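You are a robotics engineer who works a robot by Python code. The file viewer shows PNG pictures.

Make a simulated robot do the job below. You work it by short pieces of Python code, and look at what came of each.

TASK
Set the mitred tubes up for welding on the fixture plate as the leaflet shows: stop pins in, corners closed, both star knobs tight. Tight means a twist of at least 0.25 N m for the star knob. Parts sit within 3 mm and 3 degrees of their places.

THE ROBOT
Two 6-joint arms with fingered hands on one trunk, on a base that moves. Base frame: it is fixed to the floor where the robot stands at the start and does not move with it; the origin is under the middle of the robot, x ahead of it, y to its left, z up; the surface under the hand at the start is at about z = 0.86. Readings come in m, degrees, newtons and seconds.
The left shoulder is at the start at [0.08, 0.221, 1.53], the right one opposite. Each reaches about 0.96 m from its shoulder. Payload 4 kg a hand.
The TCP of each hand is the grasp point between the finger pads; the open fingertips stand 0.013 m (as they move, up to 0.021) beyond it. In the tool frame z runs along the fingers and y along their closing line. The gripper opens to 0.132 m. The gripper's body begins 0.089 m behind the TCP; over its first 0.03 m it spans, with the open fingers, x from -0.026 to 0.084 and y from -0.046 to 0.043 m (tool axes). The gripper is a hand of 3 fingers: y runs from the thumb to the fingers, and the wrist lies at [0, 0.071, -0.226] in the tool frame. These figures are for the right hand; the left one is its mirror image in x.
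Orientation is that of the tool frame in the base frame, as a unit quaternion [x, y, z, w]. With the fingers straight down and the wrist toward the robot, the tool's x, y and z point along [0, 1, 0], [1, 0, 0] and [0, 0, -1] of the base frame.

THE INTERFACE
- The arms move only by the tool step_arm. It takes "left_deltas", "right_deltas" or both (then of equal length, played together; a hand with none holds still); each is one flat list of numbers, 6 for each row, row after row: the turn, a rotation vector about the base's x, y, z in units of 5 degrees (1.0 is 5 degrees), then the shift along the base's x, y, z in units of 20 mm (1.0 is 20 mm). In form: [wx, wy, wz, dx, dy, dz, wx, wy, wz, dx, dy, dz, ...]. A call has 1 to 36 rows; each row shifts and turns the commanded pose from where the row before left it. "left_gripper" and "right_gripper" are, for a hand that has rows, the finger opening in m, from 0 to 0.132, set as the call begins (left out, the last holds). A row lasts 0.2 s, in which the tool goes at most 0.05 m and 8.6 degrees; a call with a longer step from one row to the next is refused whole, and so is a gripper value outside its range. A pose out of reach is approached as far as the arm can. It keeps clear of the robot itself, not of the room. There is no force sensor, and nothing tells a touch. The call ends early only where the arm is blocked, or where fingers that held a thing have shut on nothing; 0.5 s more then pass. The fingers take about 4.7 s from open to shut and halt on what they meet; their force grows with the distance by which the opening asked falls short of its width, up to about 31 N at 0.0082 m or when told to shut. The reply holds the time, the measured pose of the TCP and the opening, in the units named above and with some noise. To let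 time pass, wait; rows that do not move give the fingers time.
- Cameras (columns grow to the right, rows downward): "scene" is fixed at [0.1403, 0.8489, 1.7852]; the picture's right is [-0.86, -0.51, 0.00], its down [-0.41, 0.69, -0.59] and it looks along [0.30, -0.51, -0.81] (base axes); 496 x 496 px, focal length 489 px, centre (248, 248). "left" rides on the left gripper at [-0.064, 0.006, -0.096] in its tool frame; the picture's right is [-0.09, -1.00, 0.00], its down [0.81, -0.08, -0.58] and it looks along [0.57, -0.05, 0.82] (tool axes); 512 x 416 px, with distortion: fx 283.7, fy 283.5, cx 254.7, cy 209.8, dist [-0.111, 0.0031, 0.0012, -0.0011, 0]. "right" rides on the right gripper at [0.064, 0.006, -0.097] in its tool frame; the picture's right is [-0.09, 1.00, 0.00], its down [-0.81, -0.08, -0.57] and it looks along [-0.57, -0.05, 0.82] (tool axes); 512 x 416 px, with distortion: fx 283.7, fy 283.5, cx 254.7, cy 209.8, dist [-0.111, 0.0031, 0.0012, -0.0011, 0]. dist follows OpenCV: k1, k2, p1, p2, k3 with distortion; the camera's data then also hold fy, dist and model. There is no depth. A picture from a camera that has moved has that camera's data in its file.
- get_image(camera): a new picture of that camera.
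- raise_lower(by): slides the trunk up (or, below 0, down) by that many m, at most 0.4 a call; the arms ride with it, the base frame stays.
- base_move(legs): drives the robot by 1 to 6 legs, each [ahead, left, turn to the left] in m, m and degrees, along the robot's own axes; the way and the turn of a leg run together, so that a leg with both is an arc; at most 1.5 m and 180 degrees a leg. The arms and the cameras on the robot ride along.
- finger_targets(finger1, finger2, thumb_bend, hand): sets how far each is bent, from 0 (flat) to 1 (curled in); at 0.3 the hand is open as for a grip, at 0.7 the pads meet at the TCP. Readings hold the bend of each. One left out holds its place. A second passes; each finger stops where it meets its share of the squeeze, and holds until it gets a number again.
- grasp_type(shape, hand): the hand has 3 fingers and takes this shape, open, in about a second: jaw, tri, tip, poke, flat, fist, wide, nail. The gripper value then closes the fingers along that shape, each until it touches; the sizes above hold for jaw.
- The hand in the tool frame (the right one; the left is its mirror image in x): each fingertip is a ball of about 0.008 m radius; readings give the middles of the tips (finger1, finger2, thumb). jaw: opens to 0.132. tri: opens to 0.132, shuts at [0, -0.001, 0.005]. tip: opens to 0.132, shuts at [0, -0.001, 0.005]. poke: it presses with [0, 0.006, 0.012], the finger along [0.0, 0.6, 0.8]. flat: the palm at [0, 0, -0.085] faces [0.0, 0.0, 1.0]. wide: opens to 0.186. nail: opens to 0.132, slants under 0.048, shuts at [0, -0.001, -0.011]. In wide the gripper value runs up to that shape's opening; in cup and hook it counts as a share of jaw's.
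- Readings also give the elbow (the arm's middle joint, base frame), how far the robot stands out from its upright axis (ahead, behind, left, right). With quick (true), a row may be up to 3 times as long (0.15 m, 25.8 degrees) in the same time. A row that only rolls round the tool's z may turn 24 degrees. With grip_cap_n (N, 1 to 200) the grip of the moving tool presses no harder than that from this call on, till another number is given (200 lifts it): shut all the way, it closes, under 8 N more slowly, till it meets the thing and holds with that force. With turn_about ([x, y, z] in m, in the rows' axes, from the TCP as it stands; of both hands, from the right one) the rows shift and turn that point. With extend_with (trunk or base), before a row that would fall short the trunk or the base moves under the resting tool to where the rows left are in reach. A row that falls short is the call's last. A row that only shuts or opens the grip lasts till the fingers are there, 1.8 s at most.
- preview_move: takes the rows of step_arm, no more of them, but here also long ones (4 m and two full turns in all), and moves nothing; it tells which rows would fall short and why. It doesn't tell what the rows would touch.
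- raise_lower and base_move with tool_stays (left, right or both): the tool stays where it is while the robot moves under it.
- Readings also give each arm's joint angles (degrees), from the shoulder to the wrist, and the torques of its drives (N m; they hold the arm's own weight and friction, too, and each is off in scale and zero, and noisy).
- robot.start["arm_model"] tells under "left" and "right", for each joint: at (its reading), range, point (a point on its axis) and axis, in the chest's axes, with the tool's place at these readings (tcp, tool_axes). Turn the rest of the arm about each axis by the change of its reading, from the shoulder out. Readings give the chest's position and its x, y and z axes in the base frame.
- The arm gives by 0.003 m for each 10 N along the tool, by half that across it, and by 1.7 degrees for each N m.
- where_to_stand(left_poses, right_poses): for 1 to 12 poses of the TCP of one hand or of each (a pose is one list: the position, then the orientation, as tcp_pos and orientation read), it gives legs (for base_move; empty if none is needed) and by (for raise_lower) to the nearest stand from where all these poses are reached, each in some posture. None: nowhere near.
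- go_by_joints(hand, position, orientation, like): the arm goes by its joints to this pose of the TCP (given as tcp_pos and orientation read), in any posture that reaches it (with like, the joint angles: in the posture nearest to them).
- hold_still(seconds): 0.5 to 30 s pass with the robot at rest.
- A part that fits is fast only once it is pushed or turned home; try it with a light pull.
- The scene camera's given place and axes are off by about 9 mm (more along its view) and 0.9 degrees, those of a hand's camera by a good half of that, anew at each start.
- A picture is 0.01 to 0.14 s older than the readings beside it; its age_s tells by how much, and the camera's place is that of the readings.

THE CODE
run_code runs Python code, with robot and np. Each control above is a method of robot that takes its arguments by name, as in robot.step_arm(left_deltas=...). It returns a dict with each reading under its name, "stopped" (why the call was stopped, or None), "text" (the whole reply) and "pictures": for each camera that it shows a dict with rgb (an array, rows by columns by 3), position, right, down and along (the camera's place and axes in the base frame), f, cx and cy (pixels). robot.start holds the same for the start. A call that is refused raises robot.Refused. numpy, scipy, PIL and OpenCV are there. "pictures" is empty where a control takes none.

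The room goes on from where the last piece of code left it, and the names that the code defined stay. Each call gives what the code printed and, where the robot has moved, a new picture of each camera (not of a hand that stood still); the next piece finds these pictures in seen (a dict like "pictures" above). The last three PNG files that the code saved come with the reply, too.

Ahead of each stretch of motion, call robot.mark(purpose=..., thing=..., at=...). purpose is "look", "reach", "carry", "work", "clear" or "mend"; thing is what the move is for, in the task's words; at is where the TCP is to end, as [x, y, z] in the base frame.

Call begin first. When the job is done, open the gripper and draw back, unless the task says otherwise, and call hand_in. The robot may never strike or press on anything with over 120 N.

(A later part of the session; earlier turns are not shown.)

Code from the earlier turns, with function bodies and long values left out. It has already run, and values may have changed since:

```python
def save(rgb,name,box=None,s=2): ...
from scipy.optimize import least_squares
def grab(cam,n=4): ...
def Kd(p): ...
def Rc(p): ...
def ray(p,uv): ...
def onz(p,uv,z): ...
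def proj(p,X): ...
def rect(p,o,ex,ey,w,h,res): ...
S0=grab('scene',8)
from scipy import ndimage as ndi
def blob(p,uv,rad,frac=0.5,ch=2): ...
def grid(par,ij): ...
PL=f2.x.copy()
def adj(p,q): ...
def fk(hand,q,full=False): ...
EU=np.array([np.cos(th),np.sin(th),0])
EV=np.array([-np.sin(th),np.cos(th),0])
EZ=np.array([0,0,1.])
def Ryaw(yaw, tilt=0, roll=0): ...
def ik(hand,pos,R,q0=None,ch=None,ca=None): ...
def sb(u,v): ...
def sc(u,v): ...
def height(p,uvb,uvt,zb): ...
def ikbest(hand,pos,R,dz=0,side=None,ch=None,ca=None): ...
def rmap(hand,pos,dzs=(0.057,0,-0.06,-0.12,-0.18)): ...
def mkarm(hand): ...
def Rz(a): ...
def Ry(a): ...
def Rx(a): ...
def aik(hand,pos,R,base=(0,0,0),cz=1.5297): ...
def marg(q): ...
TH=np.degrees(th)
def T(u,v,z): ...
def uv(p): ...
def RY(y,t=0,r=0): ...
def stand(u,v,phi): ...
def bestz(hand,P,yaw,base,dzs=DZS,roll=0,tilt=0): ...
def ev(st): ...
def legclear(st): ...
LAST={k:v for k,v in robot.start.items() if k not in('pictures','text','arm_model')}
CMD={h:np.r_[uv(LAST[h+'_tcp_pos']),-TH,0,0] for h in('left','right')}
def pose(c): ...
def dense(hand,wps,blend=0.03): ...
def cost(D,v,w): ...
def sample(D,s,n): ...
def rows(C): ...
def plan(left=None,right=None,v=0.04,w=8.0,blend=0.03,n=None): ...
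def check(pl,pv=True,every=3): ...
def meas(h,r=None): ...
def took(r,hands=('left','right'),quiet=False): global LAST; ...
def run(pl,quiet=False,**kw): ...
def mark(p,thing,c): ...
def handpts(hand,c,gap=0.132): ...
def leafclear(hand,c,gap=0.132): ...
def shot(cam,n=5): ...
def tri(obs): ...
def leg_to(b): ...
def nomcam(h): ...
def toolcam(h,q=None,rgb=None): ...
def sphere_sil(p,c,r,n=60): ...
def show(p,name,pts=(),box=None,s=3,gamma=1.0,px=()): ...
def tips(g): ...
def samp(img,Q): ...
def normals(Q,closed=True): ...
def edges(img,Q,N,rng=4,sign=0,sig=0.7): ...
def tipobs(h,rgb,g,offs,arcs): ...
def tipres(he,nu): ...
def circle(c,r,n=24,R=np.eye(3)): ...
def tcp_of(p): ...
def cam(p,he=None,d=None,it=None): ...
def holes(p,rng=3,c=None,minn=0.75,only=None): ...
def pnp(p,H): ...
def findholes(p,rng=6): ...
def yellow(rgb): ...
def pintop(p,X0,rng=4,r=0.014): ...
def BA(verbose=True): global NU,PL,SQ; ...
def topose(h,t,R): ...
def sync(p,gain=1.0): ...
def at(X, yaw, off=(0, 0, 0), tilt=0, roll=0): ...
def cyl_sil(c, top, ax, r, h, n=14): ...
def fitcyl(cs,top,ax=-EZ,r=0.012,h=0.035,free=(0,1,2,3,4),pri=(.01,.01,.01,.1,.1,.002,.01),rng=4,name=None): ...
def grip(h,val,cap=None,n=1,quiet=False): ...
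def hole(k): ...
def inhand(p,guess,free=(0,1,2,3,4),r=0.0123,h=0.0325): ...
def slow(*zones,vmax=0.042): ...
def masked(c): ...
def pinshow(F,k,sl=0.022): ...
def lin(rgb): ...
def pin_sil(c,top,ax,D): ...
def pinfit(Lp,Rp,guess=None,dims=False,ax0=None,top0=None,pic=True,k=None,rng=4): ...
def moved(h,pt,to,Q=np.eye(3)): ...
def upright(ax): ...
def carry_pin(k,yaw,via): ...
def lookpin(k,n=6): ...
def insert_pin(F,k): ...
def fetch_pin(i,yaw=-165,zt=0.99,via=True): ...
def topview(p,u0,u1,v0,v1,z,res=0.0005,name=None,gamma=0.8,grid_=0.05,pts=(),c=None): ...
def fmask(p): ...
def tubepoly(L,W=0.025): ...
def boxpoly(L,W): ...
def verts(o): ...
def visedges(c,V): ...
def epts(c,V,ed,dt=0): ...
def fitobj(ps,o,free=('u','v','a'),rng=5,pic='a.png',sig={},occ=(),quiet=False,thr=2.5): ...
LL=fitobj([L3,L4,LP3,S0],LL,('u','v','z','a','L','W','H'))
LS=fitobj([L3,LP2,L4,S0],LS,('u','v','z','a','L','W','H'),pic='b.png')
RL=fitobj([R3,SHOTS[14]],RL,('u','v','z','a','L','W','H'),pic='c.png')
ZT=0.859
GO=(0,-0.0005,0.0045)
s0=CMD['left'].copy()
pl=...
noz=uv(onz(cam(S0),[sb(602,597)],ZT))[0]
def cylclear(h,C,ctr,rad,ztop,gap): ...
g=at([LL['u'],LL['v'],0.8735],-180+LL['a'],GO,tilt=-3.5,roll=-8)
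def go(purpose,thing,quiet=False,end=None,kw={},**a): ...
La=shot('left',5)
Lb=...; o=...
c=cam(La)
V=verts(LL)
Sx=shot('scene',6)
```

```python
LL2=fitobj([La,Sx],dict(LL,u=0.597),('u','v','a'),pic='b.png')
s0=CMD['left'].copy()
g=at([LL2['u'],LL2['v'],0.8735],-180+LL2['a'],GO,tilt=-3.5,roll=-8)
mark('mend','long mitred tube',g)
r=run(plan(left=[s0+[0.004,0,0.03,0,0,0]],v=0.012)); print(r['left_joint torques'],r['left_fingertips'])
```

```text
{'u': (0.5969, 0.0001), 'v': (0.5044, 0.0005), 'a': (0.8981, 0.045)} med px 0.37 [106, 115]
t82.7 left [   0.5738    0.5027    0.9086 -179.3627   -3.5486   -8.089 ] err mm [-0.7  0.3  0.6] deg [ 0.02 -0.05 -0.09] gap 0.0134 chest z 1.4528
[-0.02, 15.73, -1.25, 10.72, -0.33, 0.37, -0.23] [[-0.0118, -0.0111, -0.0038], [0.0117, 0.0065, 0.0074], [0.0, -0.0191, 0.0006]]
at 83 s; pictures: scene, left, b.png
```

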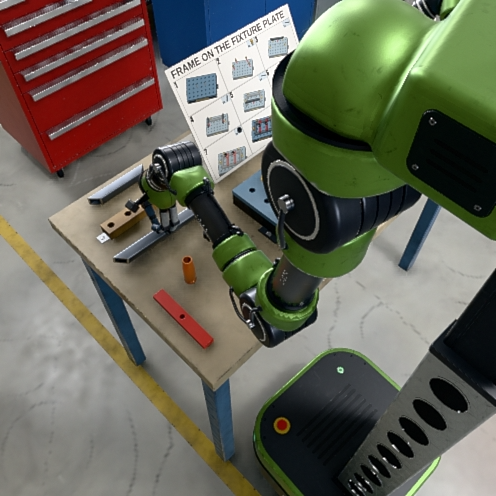

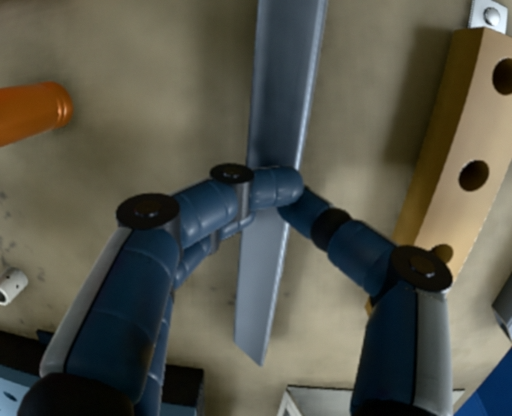

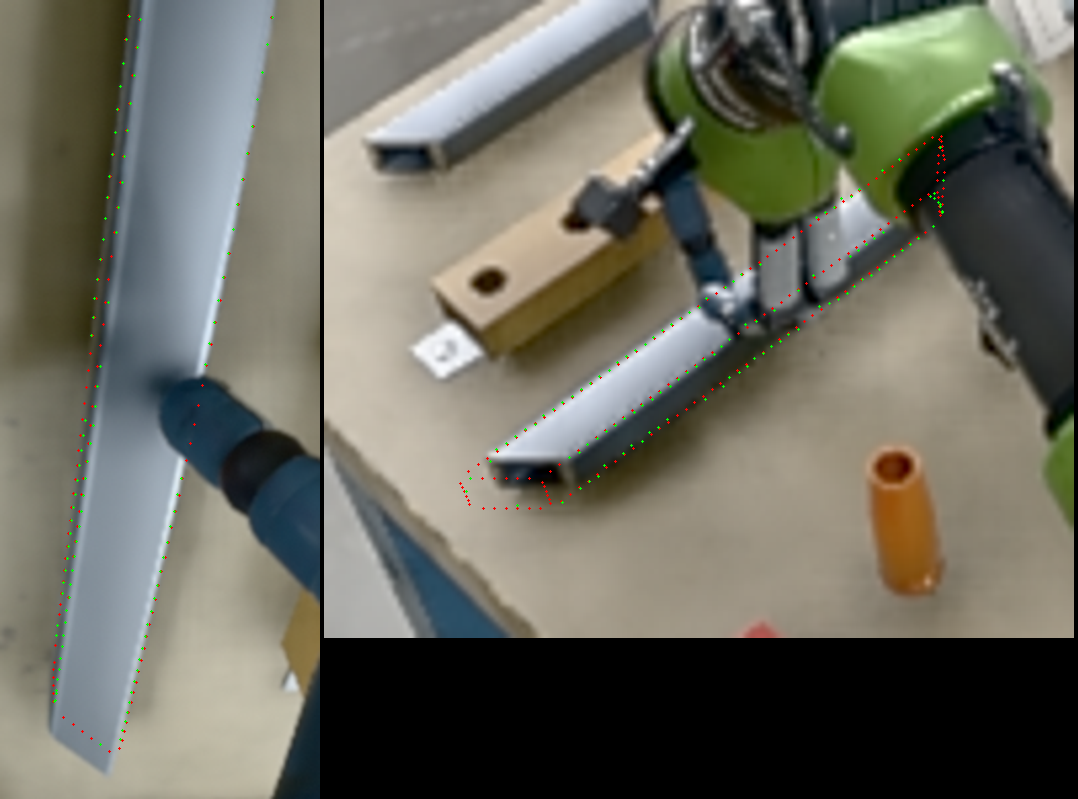

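```python
def coarse(ps,o,R=0.035,A=8,steps=((0.003,2),(0.001,0.7))):
    cs=[cam(p) for p in ps]; G=[]
    for p in ps:
        im=np.asarray(p['rgb'],float); sg=1.0 if p['cam']=='scene' else 2.0
        G.append((ndi.gaussian_filter(im,(sg,sg,0),order=(0,1,0)),ndi.gaussian_filter(im,(sg,sg,0),order=(1,0,0)),fmask(p)))
    for st,sa in steps:
        best=(-1,None)
        d=np.arange(-R,R+1e-9,st); DU,DV=[x.ravel() for x in np.meshgrid(d,d)]; sh=DU[:,None]*EU+DV[:,None]*EV
        for da in np.arange(-A,A+1e-9,sa):
            V=verts(dict(o,a=o['a']+da)); sco=np.zeros(len(sh))
            for c,(gx,gy,m) in zip(cs,G):
                a,b,t=visedges(c,V); X=V[a]+(V[b]-V[a])*t; Q0=proj(c,X); tt=epts(c,V,(a,b,t),0.001)-Q0; N=np.c_[tt[:,1],-tt[:,0]]; N/=np.linalg.norm(N,axis=1)[:,None]+1e-12
                Q=np.round(proj(c,(X[None]+sh[:,None]).reshape(-1,3))).astype(int).reshape(len(sh),-1,2)
                ok=(Q[...,0]>0)&(Q[...,0]<m.shape[1]-1)&(Q[...,1]>0)&(Q[...,1]<m.shape[0]-1); Q[~ok]=0
                s_=np.linalg.norm(gx[Q[...,1],Q[...,0]]*N[None,:,0:1]+gy[Q[...,1],Q[...,0]]*N[None,:,1:2],axis=2); ok&=m[Q[...,1],Q[...,0]]==0
                sco+=(np.sqrt(s_)*ok).sum(1)/(ok.sum(1)+15)
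            k=sco.argmax()
            if sco[k]>best[0]: best=(sco[k],dict(o,u=o['u']+DU[k],v=o['v']+DV[k],a=o['a']+da))
        o=best[1]; R=st*3; A=sa*1.4
    print('coarse',round(o['u'],4),round(o['v'],4),round(o['a'],2)); return o
Lc=shot('left',5); Sx=shot('scene',6)
LL2=coarse([Lc,Sx],dict(LL,u=0.585,v=0.495)); LL2=fitobj([Lc,Sx],LL2,('u','v','a'))
```

```text
coarse 0.581 0.488 1.41
{'u': (0.5809, 0.0001), 'v': (0.4872, 0.0006), 'a': (1.439, 0.0493)} med px 0.37 [69, 68]
at 83 s; pictures: a.png
```

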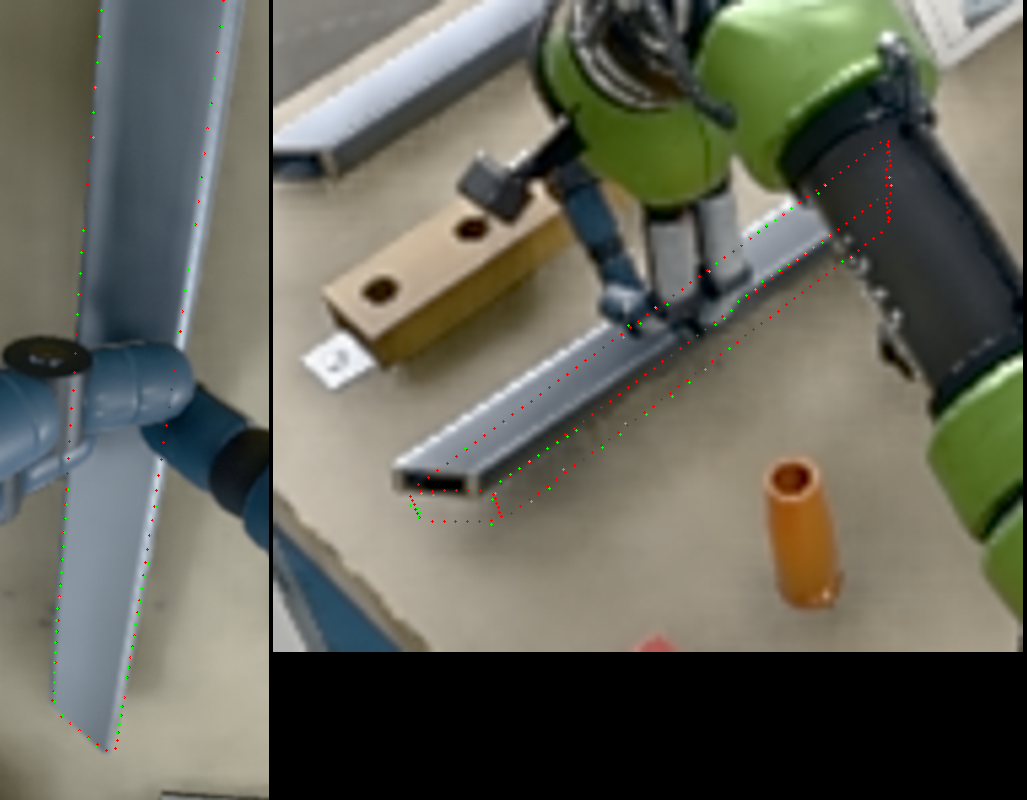

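```python
save(Sx['rgb'],'b.png',(100,195,200,280),11)
for rl,z,u in ((0,0.883,0.585),(15,0.888,0.585),(25,0.895,0.585)):
    o=fitobj([Lc,Sx],dict(LL2,u=u,z=z,roll=rl,v=0.491),('u','v','z','a','roll','pitch'),sig=dict(z=0.01,roll=15,u=0.01),rng=8,pic='c.png')
show(cam(Lc),'a.png',(),(200,140,340,380),4,0.7)
```

```text
{'u': (0.5806, 0.0001), 'v': (0.494, 0.0006), 'z': (0.8947, 0.0003), 'a': (0.9882, 0.0506), 'roll': (22.5184, 0.4496), 'pitch': (2.9483, 0.2278)} med px 0.26 [74, 92]
{'u': (0.5792, 0.0001), 'v': (0.499, 0.0008), 'z': (0.8952, 0.0003), 'a': (0.9554, 0.0508), 'roll': (33.0475, 0.4362), 'pitch': (3.6421, 0.188)} med px 0.19 [74, 80]
{'u': (0.5818, 0.0001), 'v': (0.4995, 0.0008), 'z': (0.895, 0.0004), 'a': (0.7067, 0.054), 'roll': (37.9409, 0.3708), 'pitch': (0.8157, 0.2132)} med px 0.25 [53, 74]
at 83 s; pictures: b.png, c.png, a.png
```

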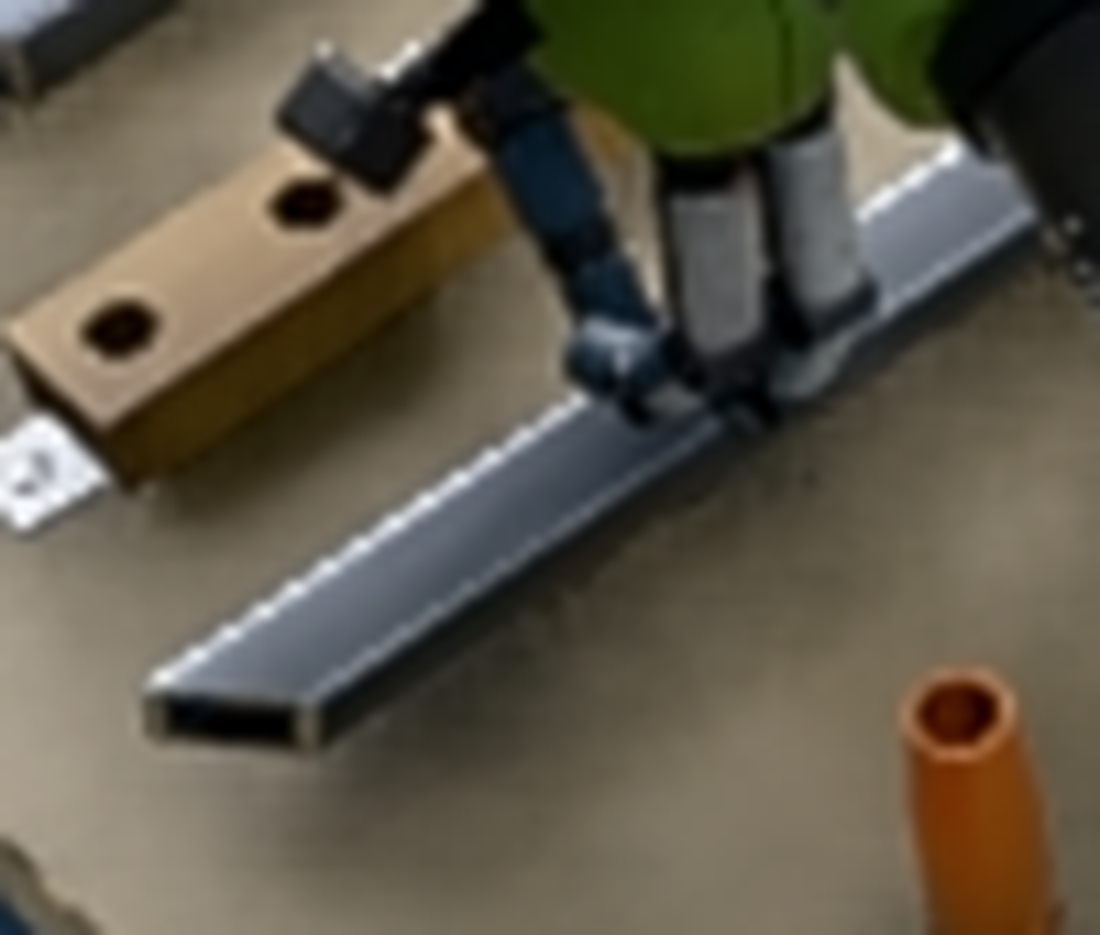

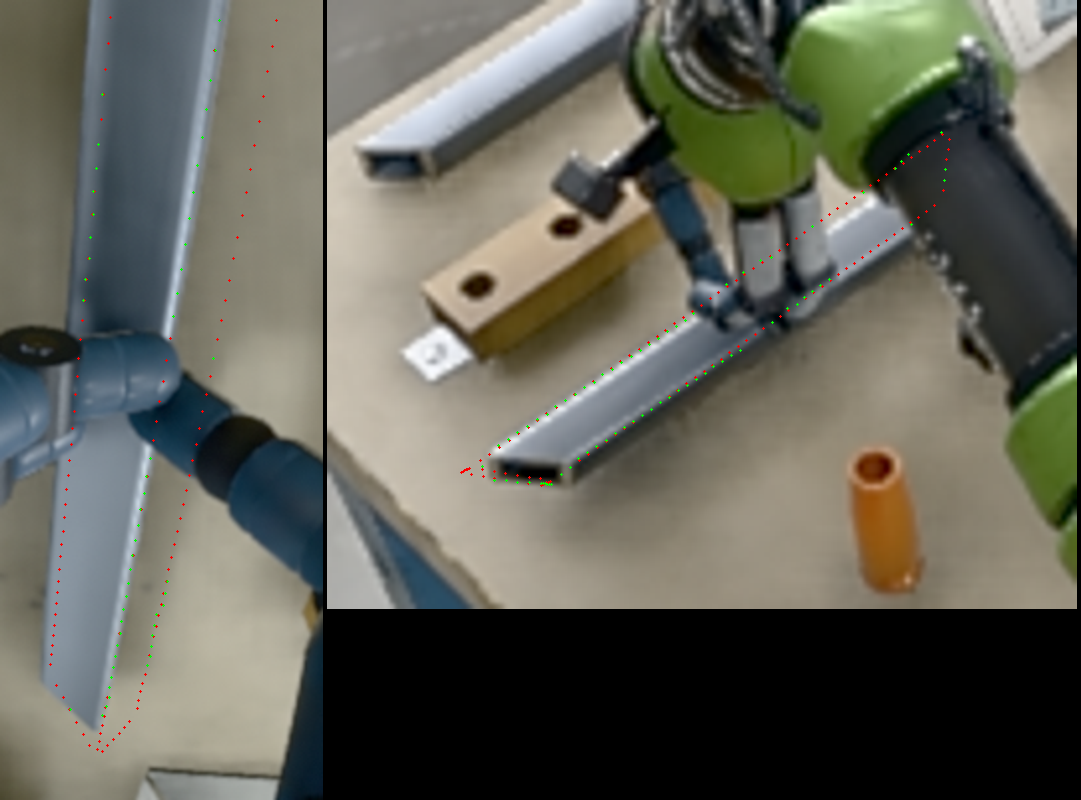

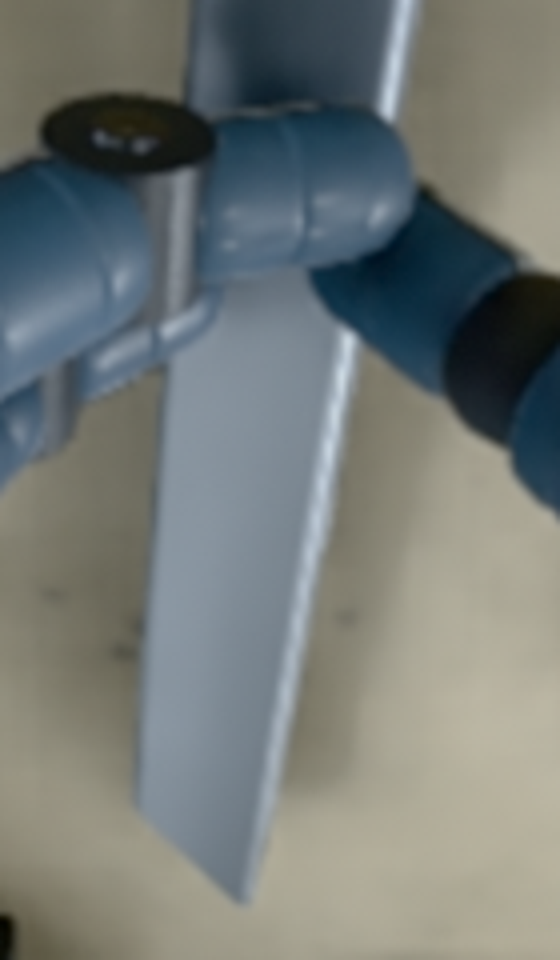

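```python
keys=('u','v','z','a','roll','pitch')
def rs(x):
    V=verts(dict(LL2,**dict(zip(keys,x))))
    return np.r_[(proj(cam(Lc),V[[0,3]])-[(261,366),(234.3,341)]).ravel(),(proj(cam(Sx),V[[1,2,5,6]])-[(113,257.7),(128.5,258.9),(113.3,261.3),(128.6,263.2)]).ravel()]
s=least_squares(rs,[0.58,0.49,0.89,1,5,0],x_scale=[.01,.01,.01,1,1,1]); print(s.x,s.fun)
o=fitobj([Lc,Sx],dict(LL2,**dict(zip(keys,s.x))),keys,rng=3,sig=dict(roll=6))
t,R=cam(Lc)['T']; print(uv(t+np.array(LAST['left_fingertips'])@R.T)); print(uv(verts(o)))
t,R=cam(Lb)['T']; print(uv(t+np.array(Lb['reading']['left_fingertips'])@R.T))
```

```text
[ 0.5862  0.4865  0.8828 -1.6004  6.6358  1.0958] [ 0.4756  0.5948 -0.4484 -0.73   -0.4506 -0.6779 -0.4359 -0.6777  0.6305  0.8259  0.5743  0.0953]
{'u': (0.5837, 0.0008), 'v': (0.4888, 0.0006), 'z': (0.8871, 0.0013), 'a': (-0.865, 0.4534), 'roll': (13.6639, 0.8892), 'pitch': (2.0042, 0.478)} med px 0.26 [22, 122]
[[0.5841 0.5137 0.913 ]
 [0.5659 0.4918 0.8997]
 [0.5919 0.5027 0.9065]]
[[0.5935 0.3514 0.8852]
 [0.5976 0.6257 0.8948]
 [0.5735 0.6017 0.8881]
 [0.5701 0.3764 0.8802]
 [0.5989 0.3521 0.8628]
 [0.6031 0.6264 0.8724]
 [0.5789 0.6024 0.8658]
 [0.5755 0.3771 0.8579]]
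[[0.5907 0.514  0.9009]
 [0.5813 0.4904 0.8914]
 [0.6075 0.5023 0.8937]]
at 83 s; pictures: a.png
```

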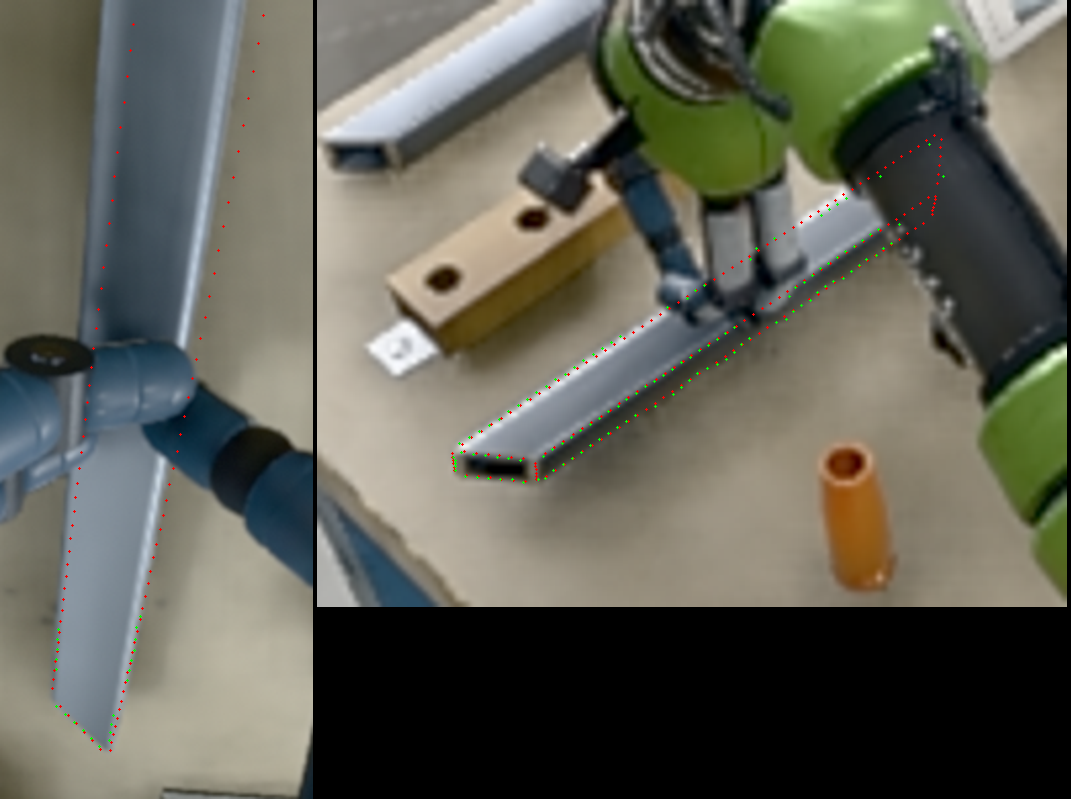

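```python
o=fitobj([Lc,Sx],dict(LL2,u=0.579,v=0.495,z=0.897,a=0.3,roll=14,pitch=3.5),keys,rng=4,sig=dict(roll=6),pic=None)
s0=CMD['left'].copy()
r=run(plan(left=[s0+[0.002,0,-0.0095,0,0,0]],v=0.005)); print(r['left_joint torques'],r['left_fingertips'])
r=grip('left',0.058)
Lc=shot('left',5); Sx=shot('scene',6)
LL2=coarse([Lc,Sx],dict(LL,u=0.585,v=0.495)); LL2=fitobj([Lc,Sx],LL2,('u','v','a'))
```

```text
{'u': (0.5807, 0.0001), 'v': (0.4902, 0.0004), 'z': (0.8922, 0.0002), 'a': (1.067, 0.0383), 'roll': (15.1528, 0.6294), 'pitch': (3.5812, 0.1361)} med px 0.26 [75, 122]
t84.2 left [   0.5765    0.5024    0.8995 -179.3735   -3.388    -8.1071] err mm [0.1 0.  1. ] deg [ 0.01  0.11 -0.11] gap 0.0132 chest z 1.4529
[-1.26, 12.57, -1.5, 9.18, -0.49, 0.18, -0.18] [[-0.0118, -0.0111, -0.0038], [0.0117, 0.0065, 0.0074], [0.0, -0.0191, 0.0006]]
t85.4 left [   0.5755    0.5039    0.8981 -179.3735   -3.388    -8.1071] err mm [-0.9  1.5 -0.4] deg [ 0.01  0.11 -0.11] gap 0.0578 chest z 1.4529
[[-0.0121, 0.0371, 0.0046], [0.0118, 0.0365, 0.0052], [0.0003, -0.0376, 0.0042]] [0.52, 0.53, 0.52] [0.13, 13.83, -1.77, 8.92, -0.26, 0.31, -0.25]
coarse 0.583 0.525 1.91
{'u': (0.5831, 0.0001), 'v': (0.5237, 0.0004), 'a': (1.4449, 0.0447)} med px 0.27 [59, 132]
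at 85 s; pictures: scene, left, a.png
```

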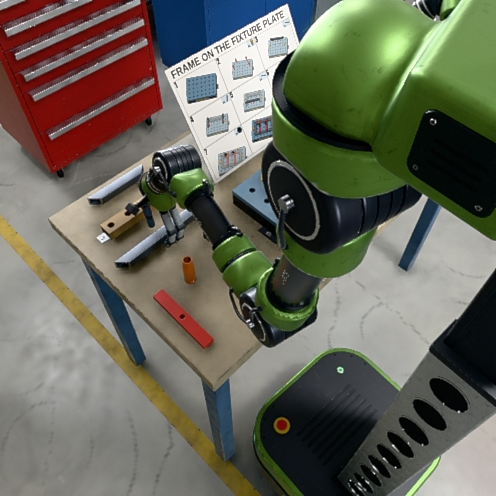

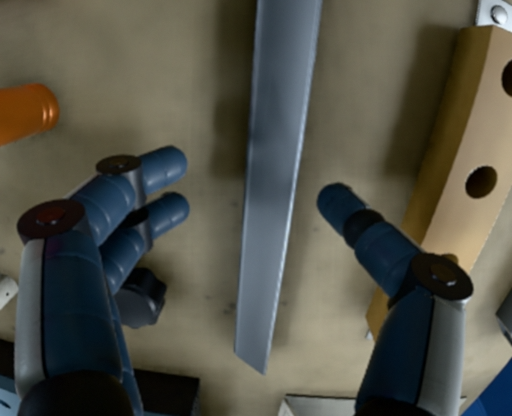

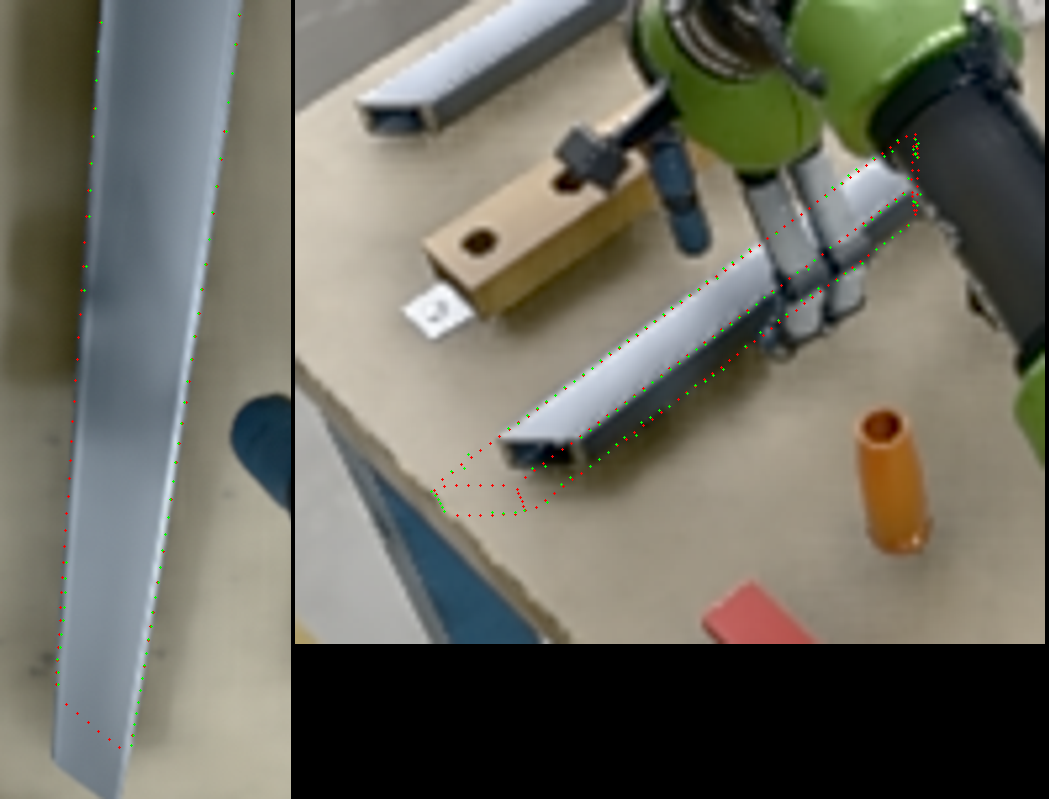

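```python
LL2=fitobj([Lc,Sx],dict(LL2,v=0.489),('u','v','a'),pic='b.png')
sync(Lc,0.5)
g=at([LL2['u'],LL2['v'],0.8735],-180+LL2['a'],GO,tilt=-3.5,roll=-8)
r=go('reach','long mitred tube',left=[g+[0,0,0.014,0,0,0],g],v=0.008,blend=0.008)
def arrived(h,tol=0.003): return np.linalg.norm((meas(h)-CMD[h])[:3])<tol
La=shot('left',5); o=fitobj([La],LL2,('u','v','a'))
if arrived('left') and abs(o['u']-LL2['u'])<0.002:
    r=grip('left',0.0,200); Lb=shot('left',5); o=fitobj([Lb],LL2,('u','v','a'))
```

```text
{'u': (0.584, 0.0001), 'v': (0.4908, 0.0004), 'a': (1.5062, 0.0453)} med px 0.29 [74, 131]
sync left [-0.9  1.2 -0. ] [ 0.    0.08 -0.07]
left 6 rows; margins [2, 2, 3, 4, 5, 5, 5] end q [ -10.    7.    0.   93.  -16.  -66. -166.]
t87.2 left [   0.5817    0.4904    0.8784 -178.7882   -3.5793   -8.0162] err mm [-2.1  0.2  0.4] deg [-0.29 -0.08 -0.02] gap 0.0578 chest z 1.4529
{'u': (0.5834, 0.0), 'v': (0.4901, 0.0003), 'a': (1.5276, 0.0442)} med px 0.2 [67]
t90.3 left [   0.5819    0.4906    0.8781 -178.7014   -3.4991   -8.103 ] err mm [-1.9  0.4  0.1] deg [-0.21  0.   -0.1 ] gap 0.0213 chest z 1.4528
[[-0.0115, 0.0183, 0.0048], [0.012, 0.0174, 0.005], [-0.0005, -0.0188, 0.0032]] [0.64, 0.65, 0.63] [-0.54, 16.09, -1.01, 11.16, -0.57, 0.34, -0.35]
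{'u': (0.5832, 0.0001), 'v': (0.488, 0.0003), 'a': (1.3657, 0.0448)} med px 0.32 [68]
at 90 s; pictures: scene, left, b.png, a.png
```

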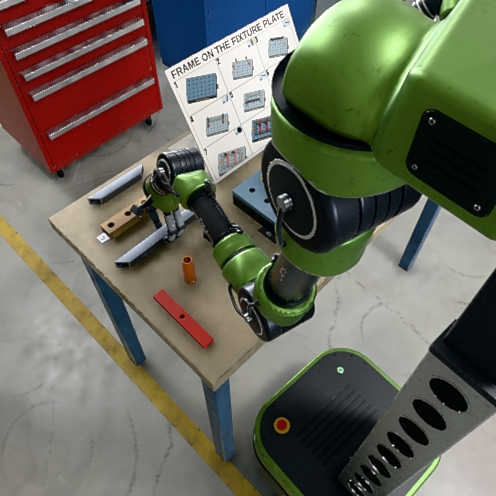

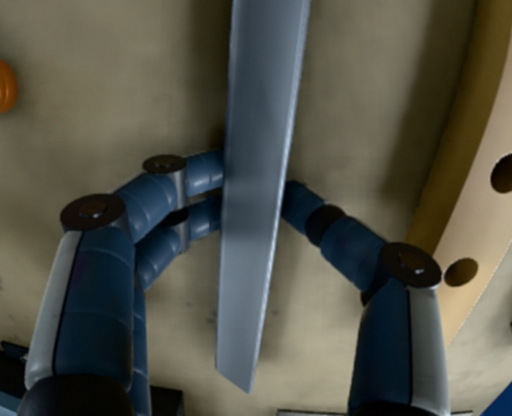

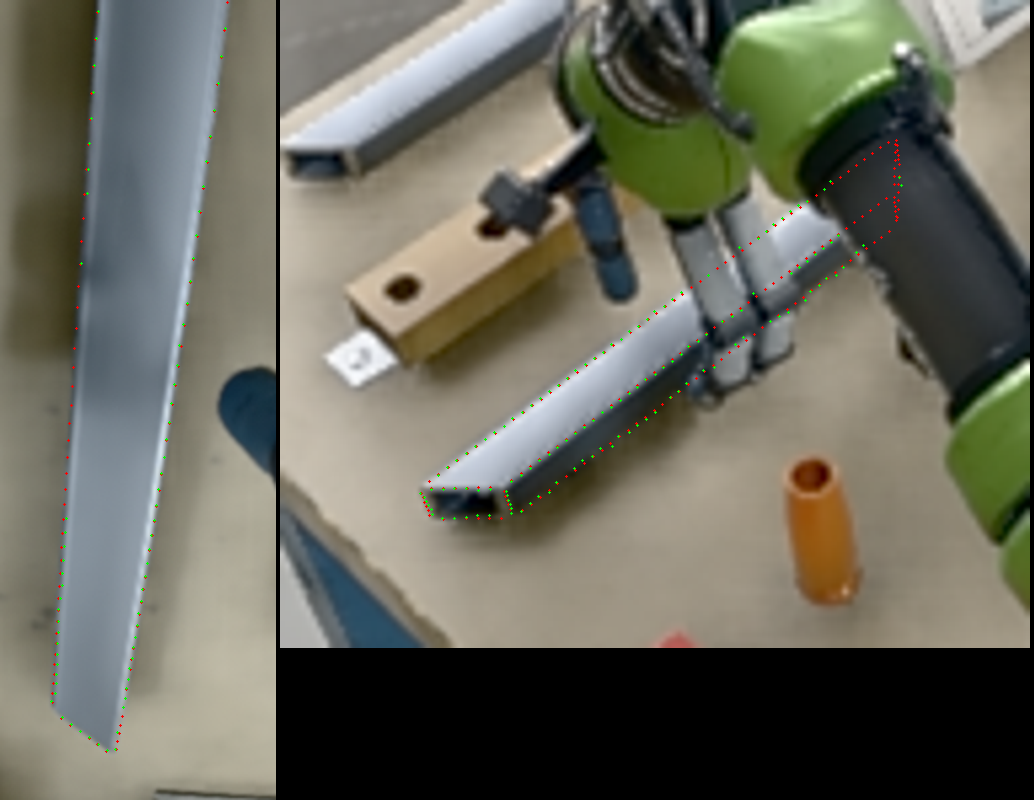

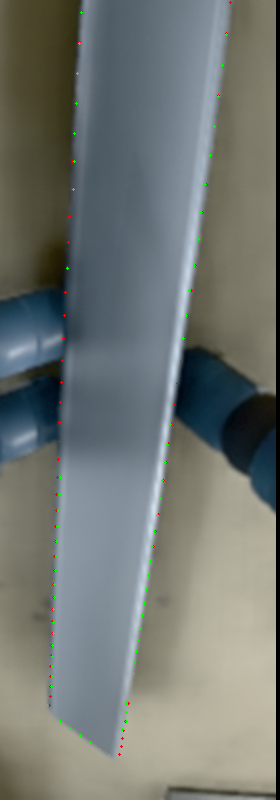

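```python
def PF(du,dv,dz=0):
    a=PL[3]; return uv(np.array([PL[0]+du*np.cos(a)-dv*np.sin(a),PL[1]+du*np.sin(a)+dv*np.cos(a),PL[2]+dz]))
def toPF(u,v,z=0):
    d=T(u,v,z)-PL[:3]; return Rz(-PL[3])@d
PA=np.degrees(PL[3])-TH
sync(Lb,0.7)
s0=CMD['left'].copy()
hv=at(PF(0.075-0.006,0.001,0.0145+0.009),-180+PA,GO,tilt=-3.5,roll=-8)
r=go('carry','long mitred tube',end=hv+[0.006,0,-0.009,0,0,0],left=[np.r_[s0[:2],0.995],np.r_[hv[:2]-[0.004,0],0.995,hv[3:]],hv],v=slow((s0,0.0,0.01),(hv,0.01,0.009),vmax=0.035),blend=[0.04,0.03])
Ld=shot('left',8); Rd=shot('right',8); findholes(Ld); findholes(Rd,2)
def pinocc(k): c=grid(PL,[k])[0]; return np.r_[circle(c,0.0125),circle(c+EZ*0.034,0.0125)]
def studocc(k): c=grid(PL,[k])[0]; return np.r_[circle(c,0.004),circle(c+EZ*0.055,0.004)]
def handocc(p):
    t,R=cam(p)['T']; return t+np.array([[x,y,z] for x in(-.022,.022) for y,z in((-.03,.013),(.03,.013),(-.06,-.04),(.06,-.04),(-.05,-.12),(.05,-.12))])@R.T
def report(o): print('plate frame mm',np.round(toPF(o['u'],o['v'],o['z'])*1000,1),'a',round(o['a']-PA,2),'pitch',round(o.get('pitch',0),2),'roll',round(o.get('roll',0),2))
q=PF(0.069,0,0.024+0.009)
TB=fitobj([Ld,Rd],dict(LL,u=q[0],v=q[1],z=q[2],a=PA),keys); report(TB)
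```

```text
sync left [-1.1  0.6 -0.1] [-0.17 -0.02 -0.12]
left 21 rows; margins [5, 5, 5, 4, 2, 1, 3, 7, 11, 14, 18, 21, 23, 23, 22, 22, 23, 25, 25, 24, 24, 23] end q [ -53.   30.    0.   70.  -34.  -84. -127.]
t94.8 left [   0.4824    0.1195    0.9382 -179.1164   -3.583    -7.8427] err mm [1.  0.  1.1] deg [ 0.45 -0.08  0.16] gap 0.021 chest z 1.4527
left 4 holes; pnp corr mrad/mm [ 0.8 -0.5 -0.6  0.  -1.   0. ] rms 0.05
right 15 holes; pnp corr mrad/mm [ 1.   0.1 -0.1 -0.3 -0.  -0.3] rms 0.06
{'u': (0.4825, 0.0001), 'v': (0.121, 0.0003), 'z': (0.9451, 0.0002), 'a': (0.7139, 0.0519), 'roll': (2.3028, 0.8782), 'pitch': (-0.5402, 0.1232)} med px 0.32 [57, 103]
plate frame mm [69.8  1.9 36. ] a 0.28 pitch -0.54 roll 2.3
at 95 s; pictures: scene, left, a.png
```

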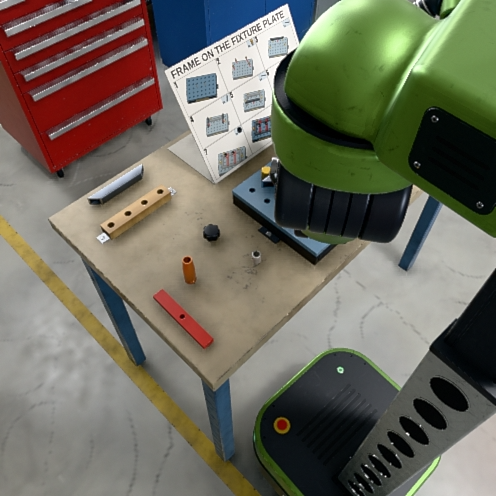

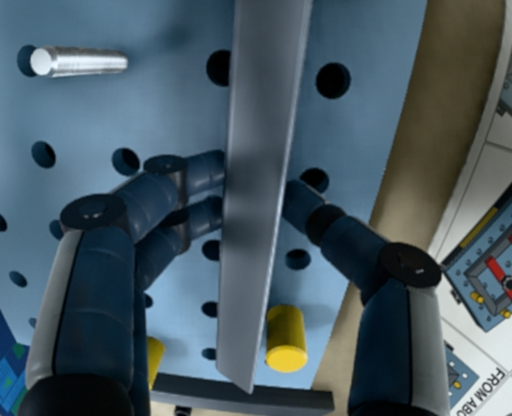

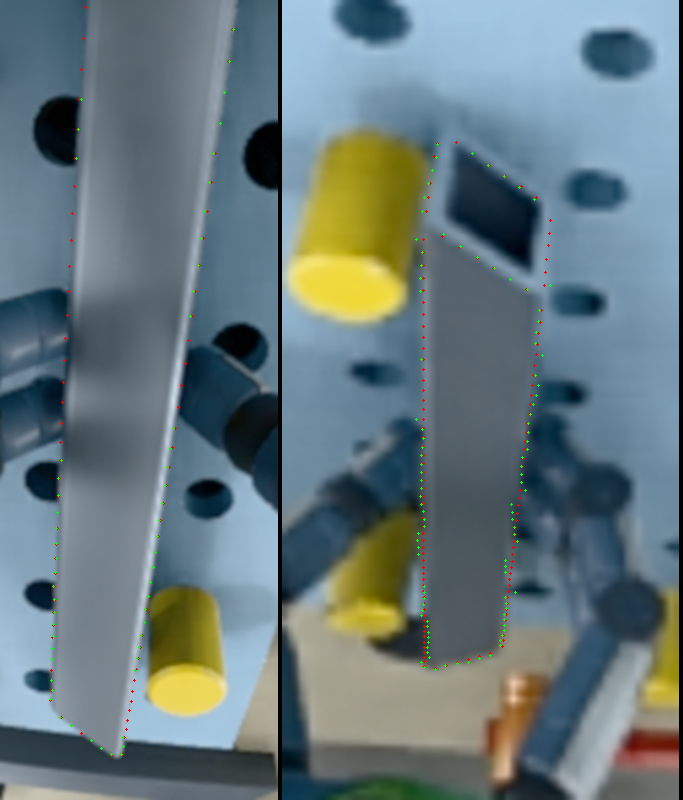

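```python
TB=fitobj([Ld,Rd],dict(TB,v=TB['v']-0.002,z=TB['z']-0.001,H=0.025,W=0.025,L=0.275,roll=0,pitch=0),keys,rng=2,pic=None); report(TB)
cr=pnp(Rd,Rd['holes'])[0]; V=verts(TB)
show(cr,'a.png',(),(140,205,200,265),14,0.8,[epts(cr,V,visedges(cr,V)),proj(cr,V)])
cl=pnp(Ld,Ld['holes'])[0]
show(cl,'b.png',(),(200,340,275,410),11,0.8,[epts(cl,V,visedges(cl,V)),proj(cl,V)])
```

```text
{'u': (0.4825, 0.0001), 'v': (0.1174, 0.0003), 'z': (0.9443, 0.0004), 'a': (0.7323, 0.0437), 'roll': (0.7819, 1.0237), 'pitch': (0.0472, 0.1796)} med px 0.36 [60, 102]
plate frame mm [69.8 -1.7 35.2] a 0.3 pitch 0.05 roll 0.78
at 95 s; pictures: a.png, b.png
```

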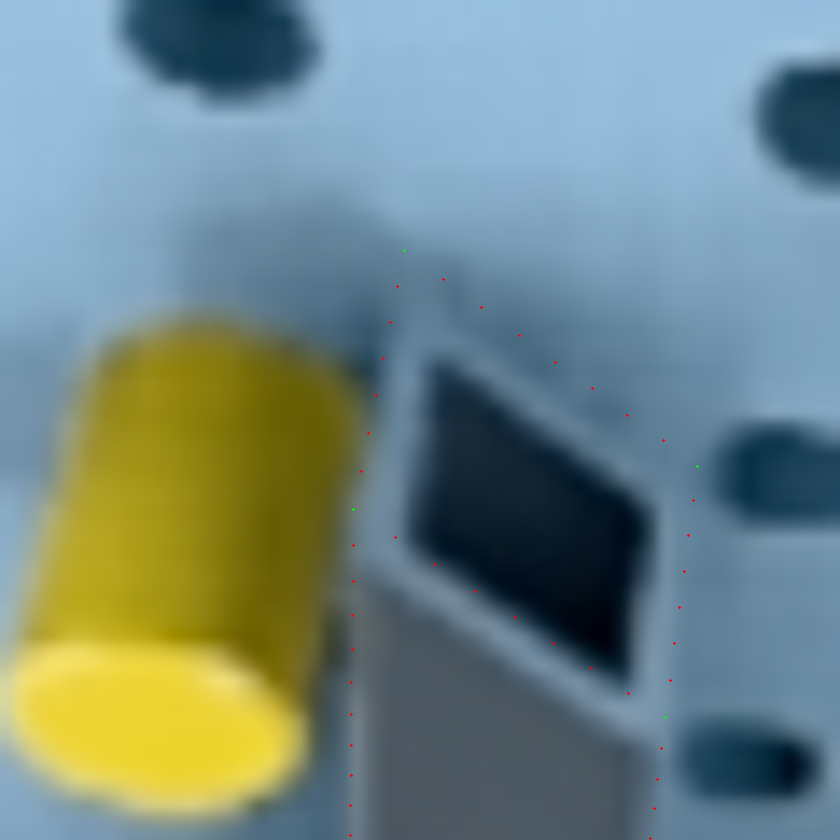

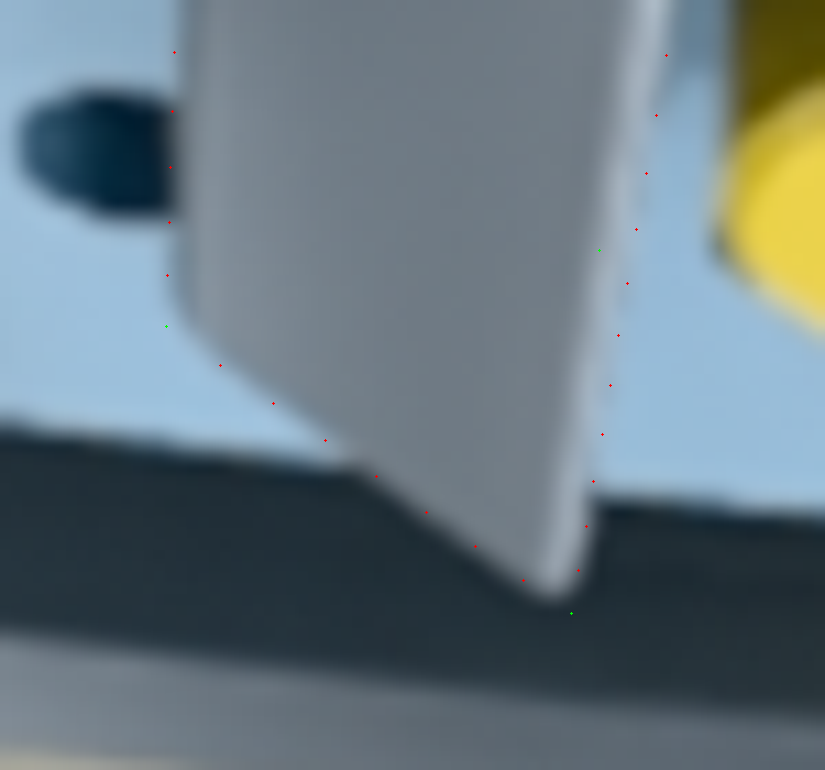

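```python
_verts=verts
def verts(o):
    V=_verts(o)
    if o['kind']!='tube': return V
    w=0.1; ex=[]
    for a,b in((1,2),(3,0)):
        f=lambda s_,t_:V[a]+(V[b]-V[a])*s_+(V[a+4]-V[a])*t_
        ex+=[f(w,w),f(1-w,w),f(1-w,1-w),f(w,1-w)]
    return np.r_[V,ex]
def visedges(c,V):
    ctr=V[:8].mean(0); faces=[[0,1,2,3],[4,5,6,7]]+[[i,(i+1)%4,(i+1)%4+4,i+4] for i in range(4)]; ed=set(); drop=set()
    if len(V)>8: faces+=[[8,9,10,11],[12,13,14,15]]
    for j,f in enumerate(faces):
        n=np.cross(V[f[1]]-V[f[0]],V[f[2]]-V[f[1]]); n/=np.linalg.norm(n); n*=np.sign(n@(V[f[0]]-ctr)); d=c['position']-V[f].mean(0)
        if n@d/np.linalg.norm(d)>(0.03 if j<6 else 0.2):
            for i in range(4): ed.add(tuple(sorted((f[i],f[(i+1)%4]))))
            if j>=6:
                f=faces[3 if j==6 else 5]
                for i in range(4): drop.add(tuple(sorted((f[i],f[(i+1)%4]))))
    out=[]
    for a,b in sorted(ed-drop):
        n=max(10,int(np.linalg.norm(V[a]-V[b])/0.007))
        out+=[(a,b,t) for t in (np.arange(n)+1.5)/(n+2)]
    out=np.array(out); return out[:,0].astype(int),out[:,1].astype(int),out[:,2:]
TB=fitobj([Ld,Rd],dict(TB,v=TB['v']+0.002,z=TB['z']+0.001),keys+('L','H'),rng=2,pic='b.png'); report(TB)
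s0=CMD['left'].copy()
r=run(plan(left=[s0+[0.003,-0.0004,-0.0102,-0.3,0,0],s0+[0.0058,-0.0004,-0.0115,-0.3,0,0]],v=0.004,blend=0.002)); print(r['left_joint torques'])
Le=shot('left',6); Re=shot('right',6); findholes(Le); findholes(Re,2)
q=PF(0.075,0,0.025); TUBE=dict(kind='tube',W=0.025,H=0.025)
TB=fitobj([Le,Re],dict(TUBE,L=0.275,u=q[0],v=q[1],z=q[2],a=PA),keys,rng=3); report(TB)
```

```text
{'u': (0.4824, 0.0001), 'v': (0.1287, 0.0018), 'z': (0.942, 0.0006), 'a': (0.7395, 0.0552), 'roll': (0.3896, 0.9589), 'pitch': (-1.4843, 0.2268), 'L': (0.2938, 0.0035), 'H': (0.0223, 0.0005)} med px 0.31 [48, 112]
plate frame mm [69.8  9.6 32.8] a 0.3 pitch -1.48 roll 0.39
t96.0 left [   0.486     0.1185    0.9263 -179.6908   -3.5516   -7.9155] err mm [-1.3 -0.6  0.7] deg [ 0.17 -0.05  0.08] gap 0.021 chest z 1.4527
[-0.39, 25.09, -1.26, 9.69, -0.71, 0.27, -0.2]
left 8 holes; pnp corr mrad/mm [ 1.   0.6  0.8  0.5 -0.7  0.2] rms 0.05
right 14 holes; pnp corr mrad/mm [ 0.4 -1.8 -2.7 -1.4 -0.4  0.2] rms 0.11
{'u': (0.4872, 0.0001), 'v': (0.1192, 0.0002), 'z': (0.9336, 0.0002), 'a': (0.2987, 0.0575), 'roll': (0.5854, 0.7996), 'pitch': (0.0143, 0.0963)} med px 0.49 [44, 106]
plate frame mm [74.5  0.1 24.5] a -0.14 pitch 0.01 roll 0.59
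at 96 s; pictures: scene, left, b.png, a.png
```

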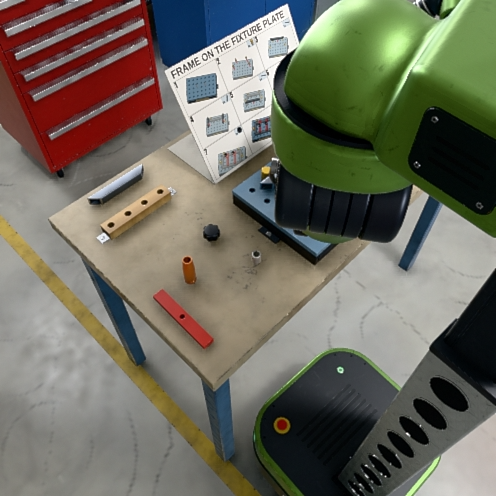

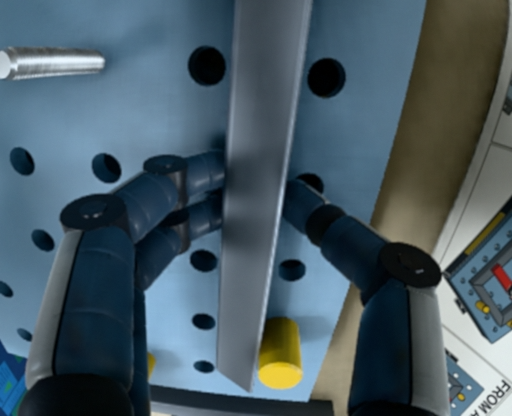

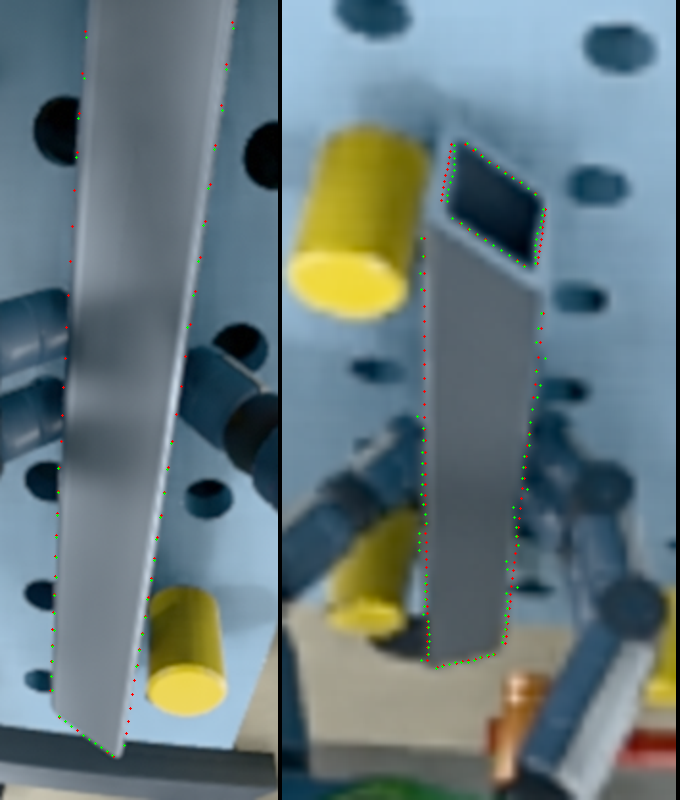

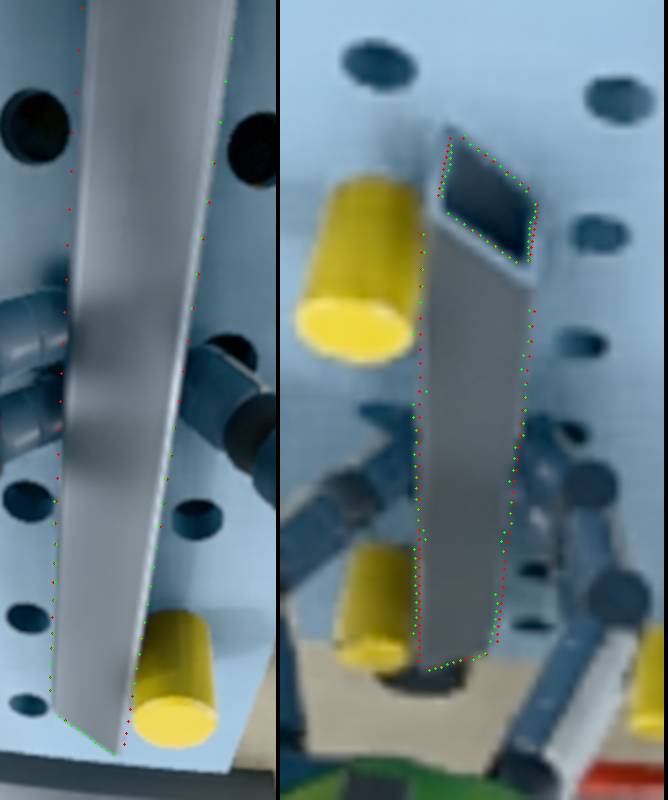

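```python
def verts(o):
    V=_verts(o)
    if o['kind']!='tube': return V
    w=0.125; ex=[]
    for a,b in((1,2),(3,0)):
        f=lambda s_,t_:V[a]+(V[b]-V[a])*s_+(V[a+4]-V[a])*t_
        ex+=[f(w,w),f(1-w,w),f(1-w,1-w),f(w,1-w)]
    return np.r_[V,ex]
Sx=shot('scene',6)
LS=fitobj([Sx],dict(LS,H=0.023,z=0.883),('u','v','a'),pic=None)
q=uv(onz(cam(S0),[sc(303,275),sc(165,365),sc(255,275)],0.883)); print(q)
RS=dict(TUBE,L=0.175,u=q[0,0]+0.0125,v=q[0,1]+0.086,z=0.883,a=180.4,H=0.023)
RS=fitobj([S0],RS,('u','v','a'),pic='b.png')
topview(S0,0.2,0.85,-0.6,0.0,0.868,0.0007,'a.png')
b0=LAST['robot x, y, heading']
for rl in (0,-5,-10,-15):
    print('LS roll',rl,np.round(aik('left',*pose(at([LS['u'],LS['v'],0.8735],-179.5,GO,-3.5,rl)),b0,1.453)))
for st in [(0.01,0.13,0),(0.03,0.08,0),(0.0,0.08,0),(0.0,0.08,7),(0.0,0.07,14),(-0.03,0.07,14),(-0.03,0.1,7)]:
    b=stand(*st); f_=lambda h,X,y,rl,cz:int(marg(aik(h,*pose(at(X,y,GO,-3.5,rl)),b,cz)))
    print(st,'lpos',[f_('left',PF(0,.125,.02),-90,rl,cz) for cz in(1.453,1.58) for rl in(-5,-10)],'RS',[f_('right',[RS['u'],RS['v'],.8735],180,rl,1.453) for rl in(0,5,10)],
      'rpos',[f_('right',PF(0,-.125,.02),-90,rl,cz) for cz in(1.453,1.58) for rl in(0,5)],'RL',f_('right',[RL['u'],RL['v'],.8735],90,0,1.58),'front',f_('right',PF(-.075,0,.02),180,0,1.58))
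    for h,dv in(('left',.05),('left',-.05),('right',-.05),('right',.05)):
        print('     ',h,dv,''.join('#' if marg(aik(h,T(*PF(0,dv,.055)),RY(y),b,1.58))>0 else '.' for y in range(0,360,10)))
```

```text
{'u': (0.7858, 0.0003), 'v': (0.4763, 0.0003), 'a': (0.0139, 0.287)} med px 0.26 [125]
[[ 0.7082 -0.326   0.883 ]
 [ 0.7087 -0.193   0.883 ]
 [ 0.7295 -0.3044  0.883 ]]
{'u': (0.7183, 0.0003), 'v': (-0.2386, 0.0007), 'a': (181.6672, 0.2946)} med px 0.18 [90]
LS roll 0 [  -4.   46.    0.   31.   -7.  -41. -168.]
LS roll -5 [  -6.   48.    0.   28.  -15.  -41. -164.]
LS roll -10 [  -8.   51.    0.   21.  -23.  -39. -159.]
Traceback (most recent call last):
  File "code54", line 18, in <module>
    print('LS roll',rl,np.round(aik('left',*pose(at([LS['u'],LS['v'],0.8735],-179.5,GO,-3.5,rl)),b0,1.453)))
                       ~~~~~~~~^^^^^^^^^^^^^^^^^^^^^^^^^^^^^^^^^^^^^^^^^^^^^^^^^^^^^^^^^^^^^^^^^^^^^^^^^^^^
TypeError: loop of ufunc does not support argument 0 of type NoneType which has no callable rint method
at 96 s; pictures: b.png, a.png
```

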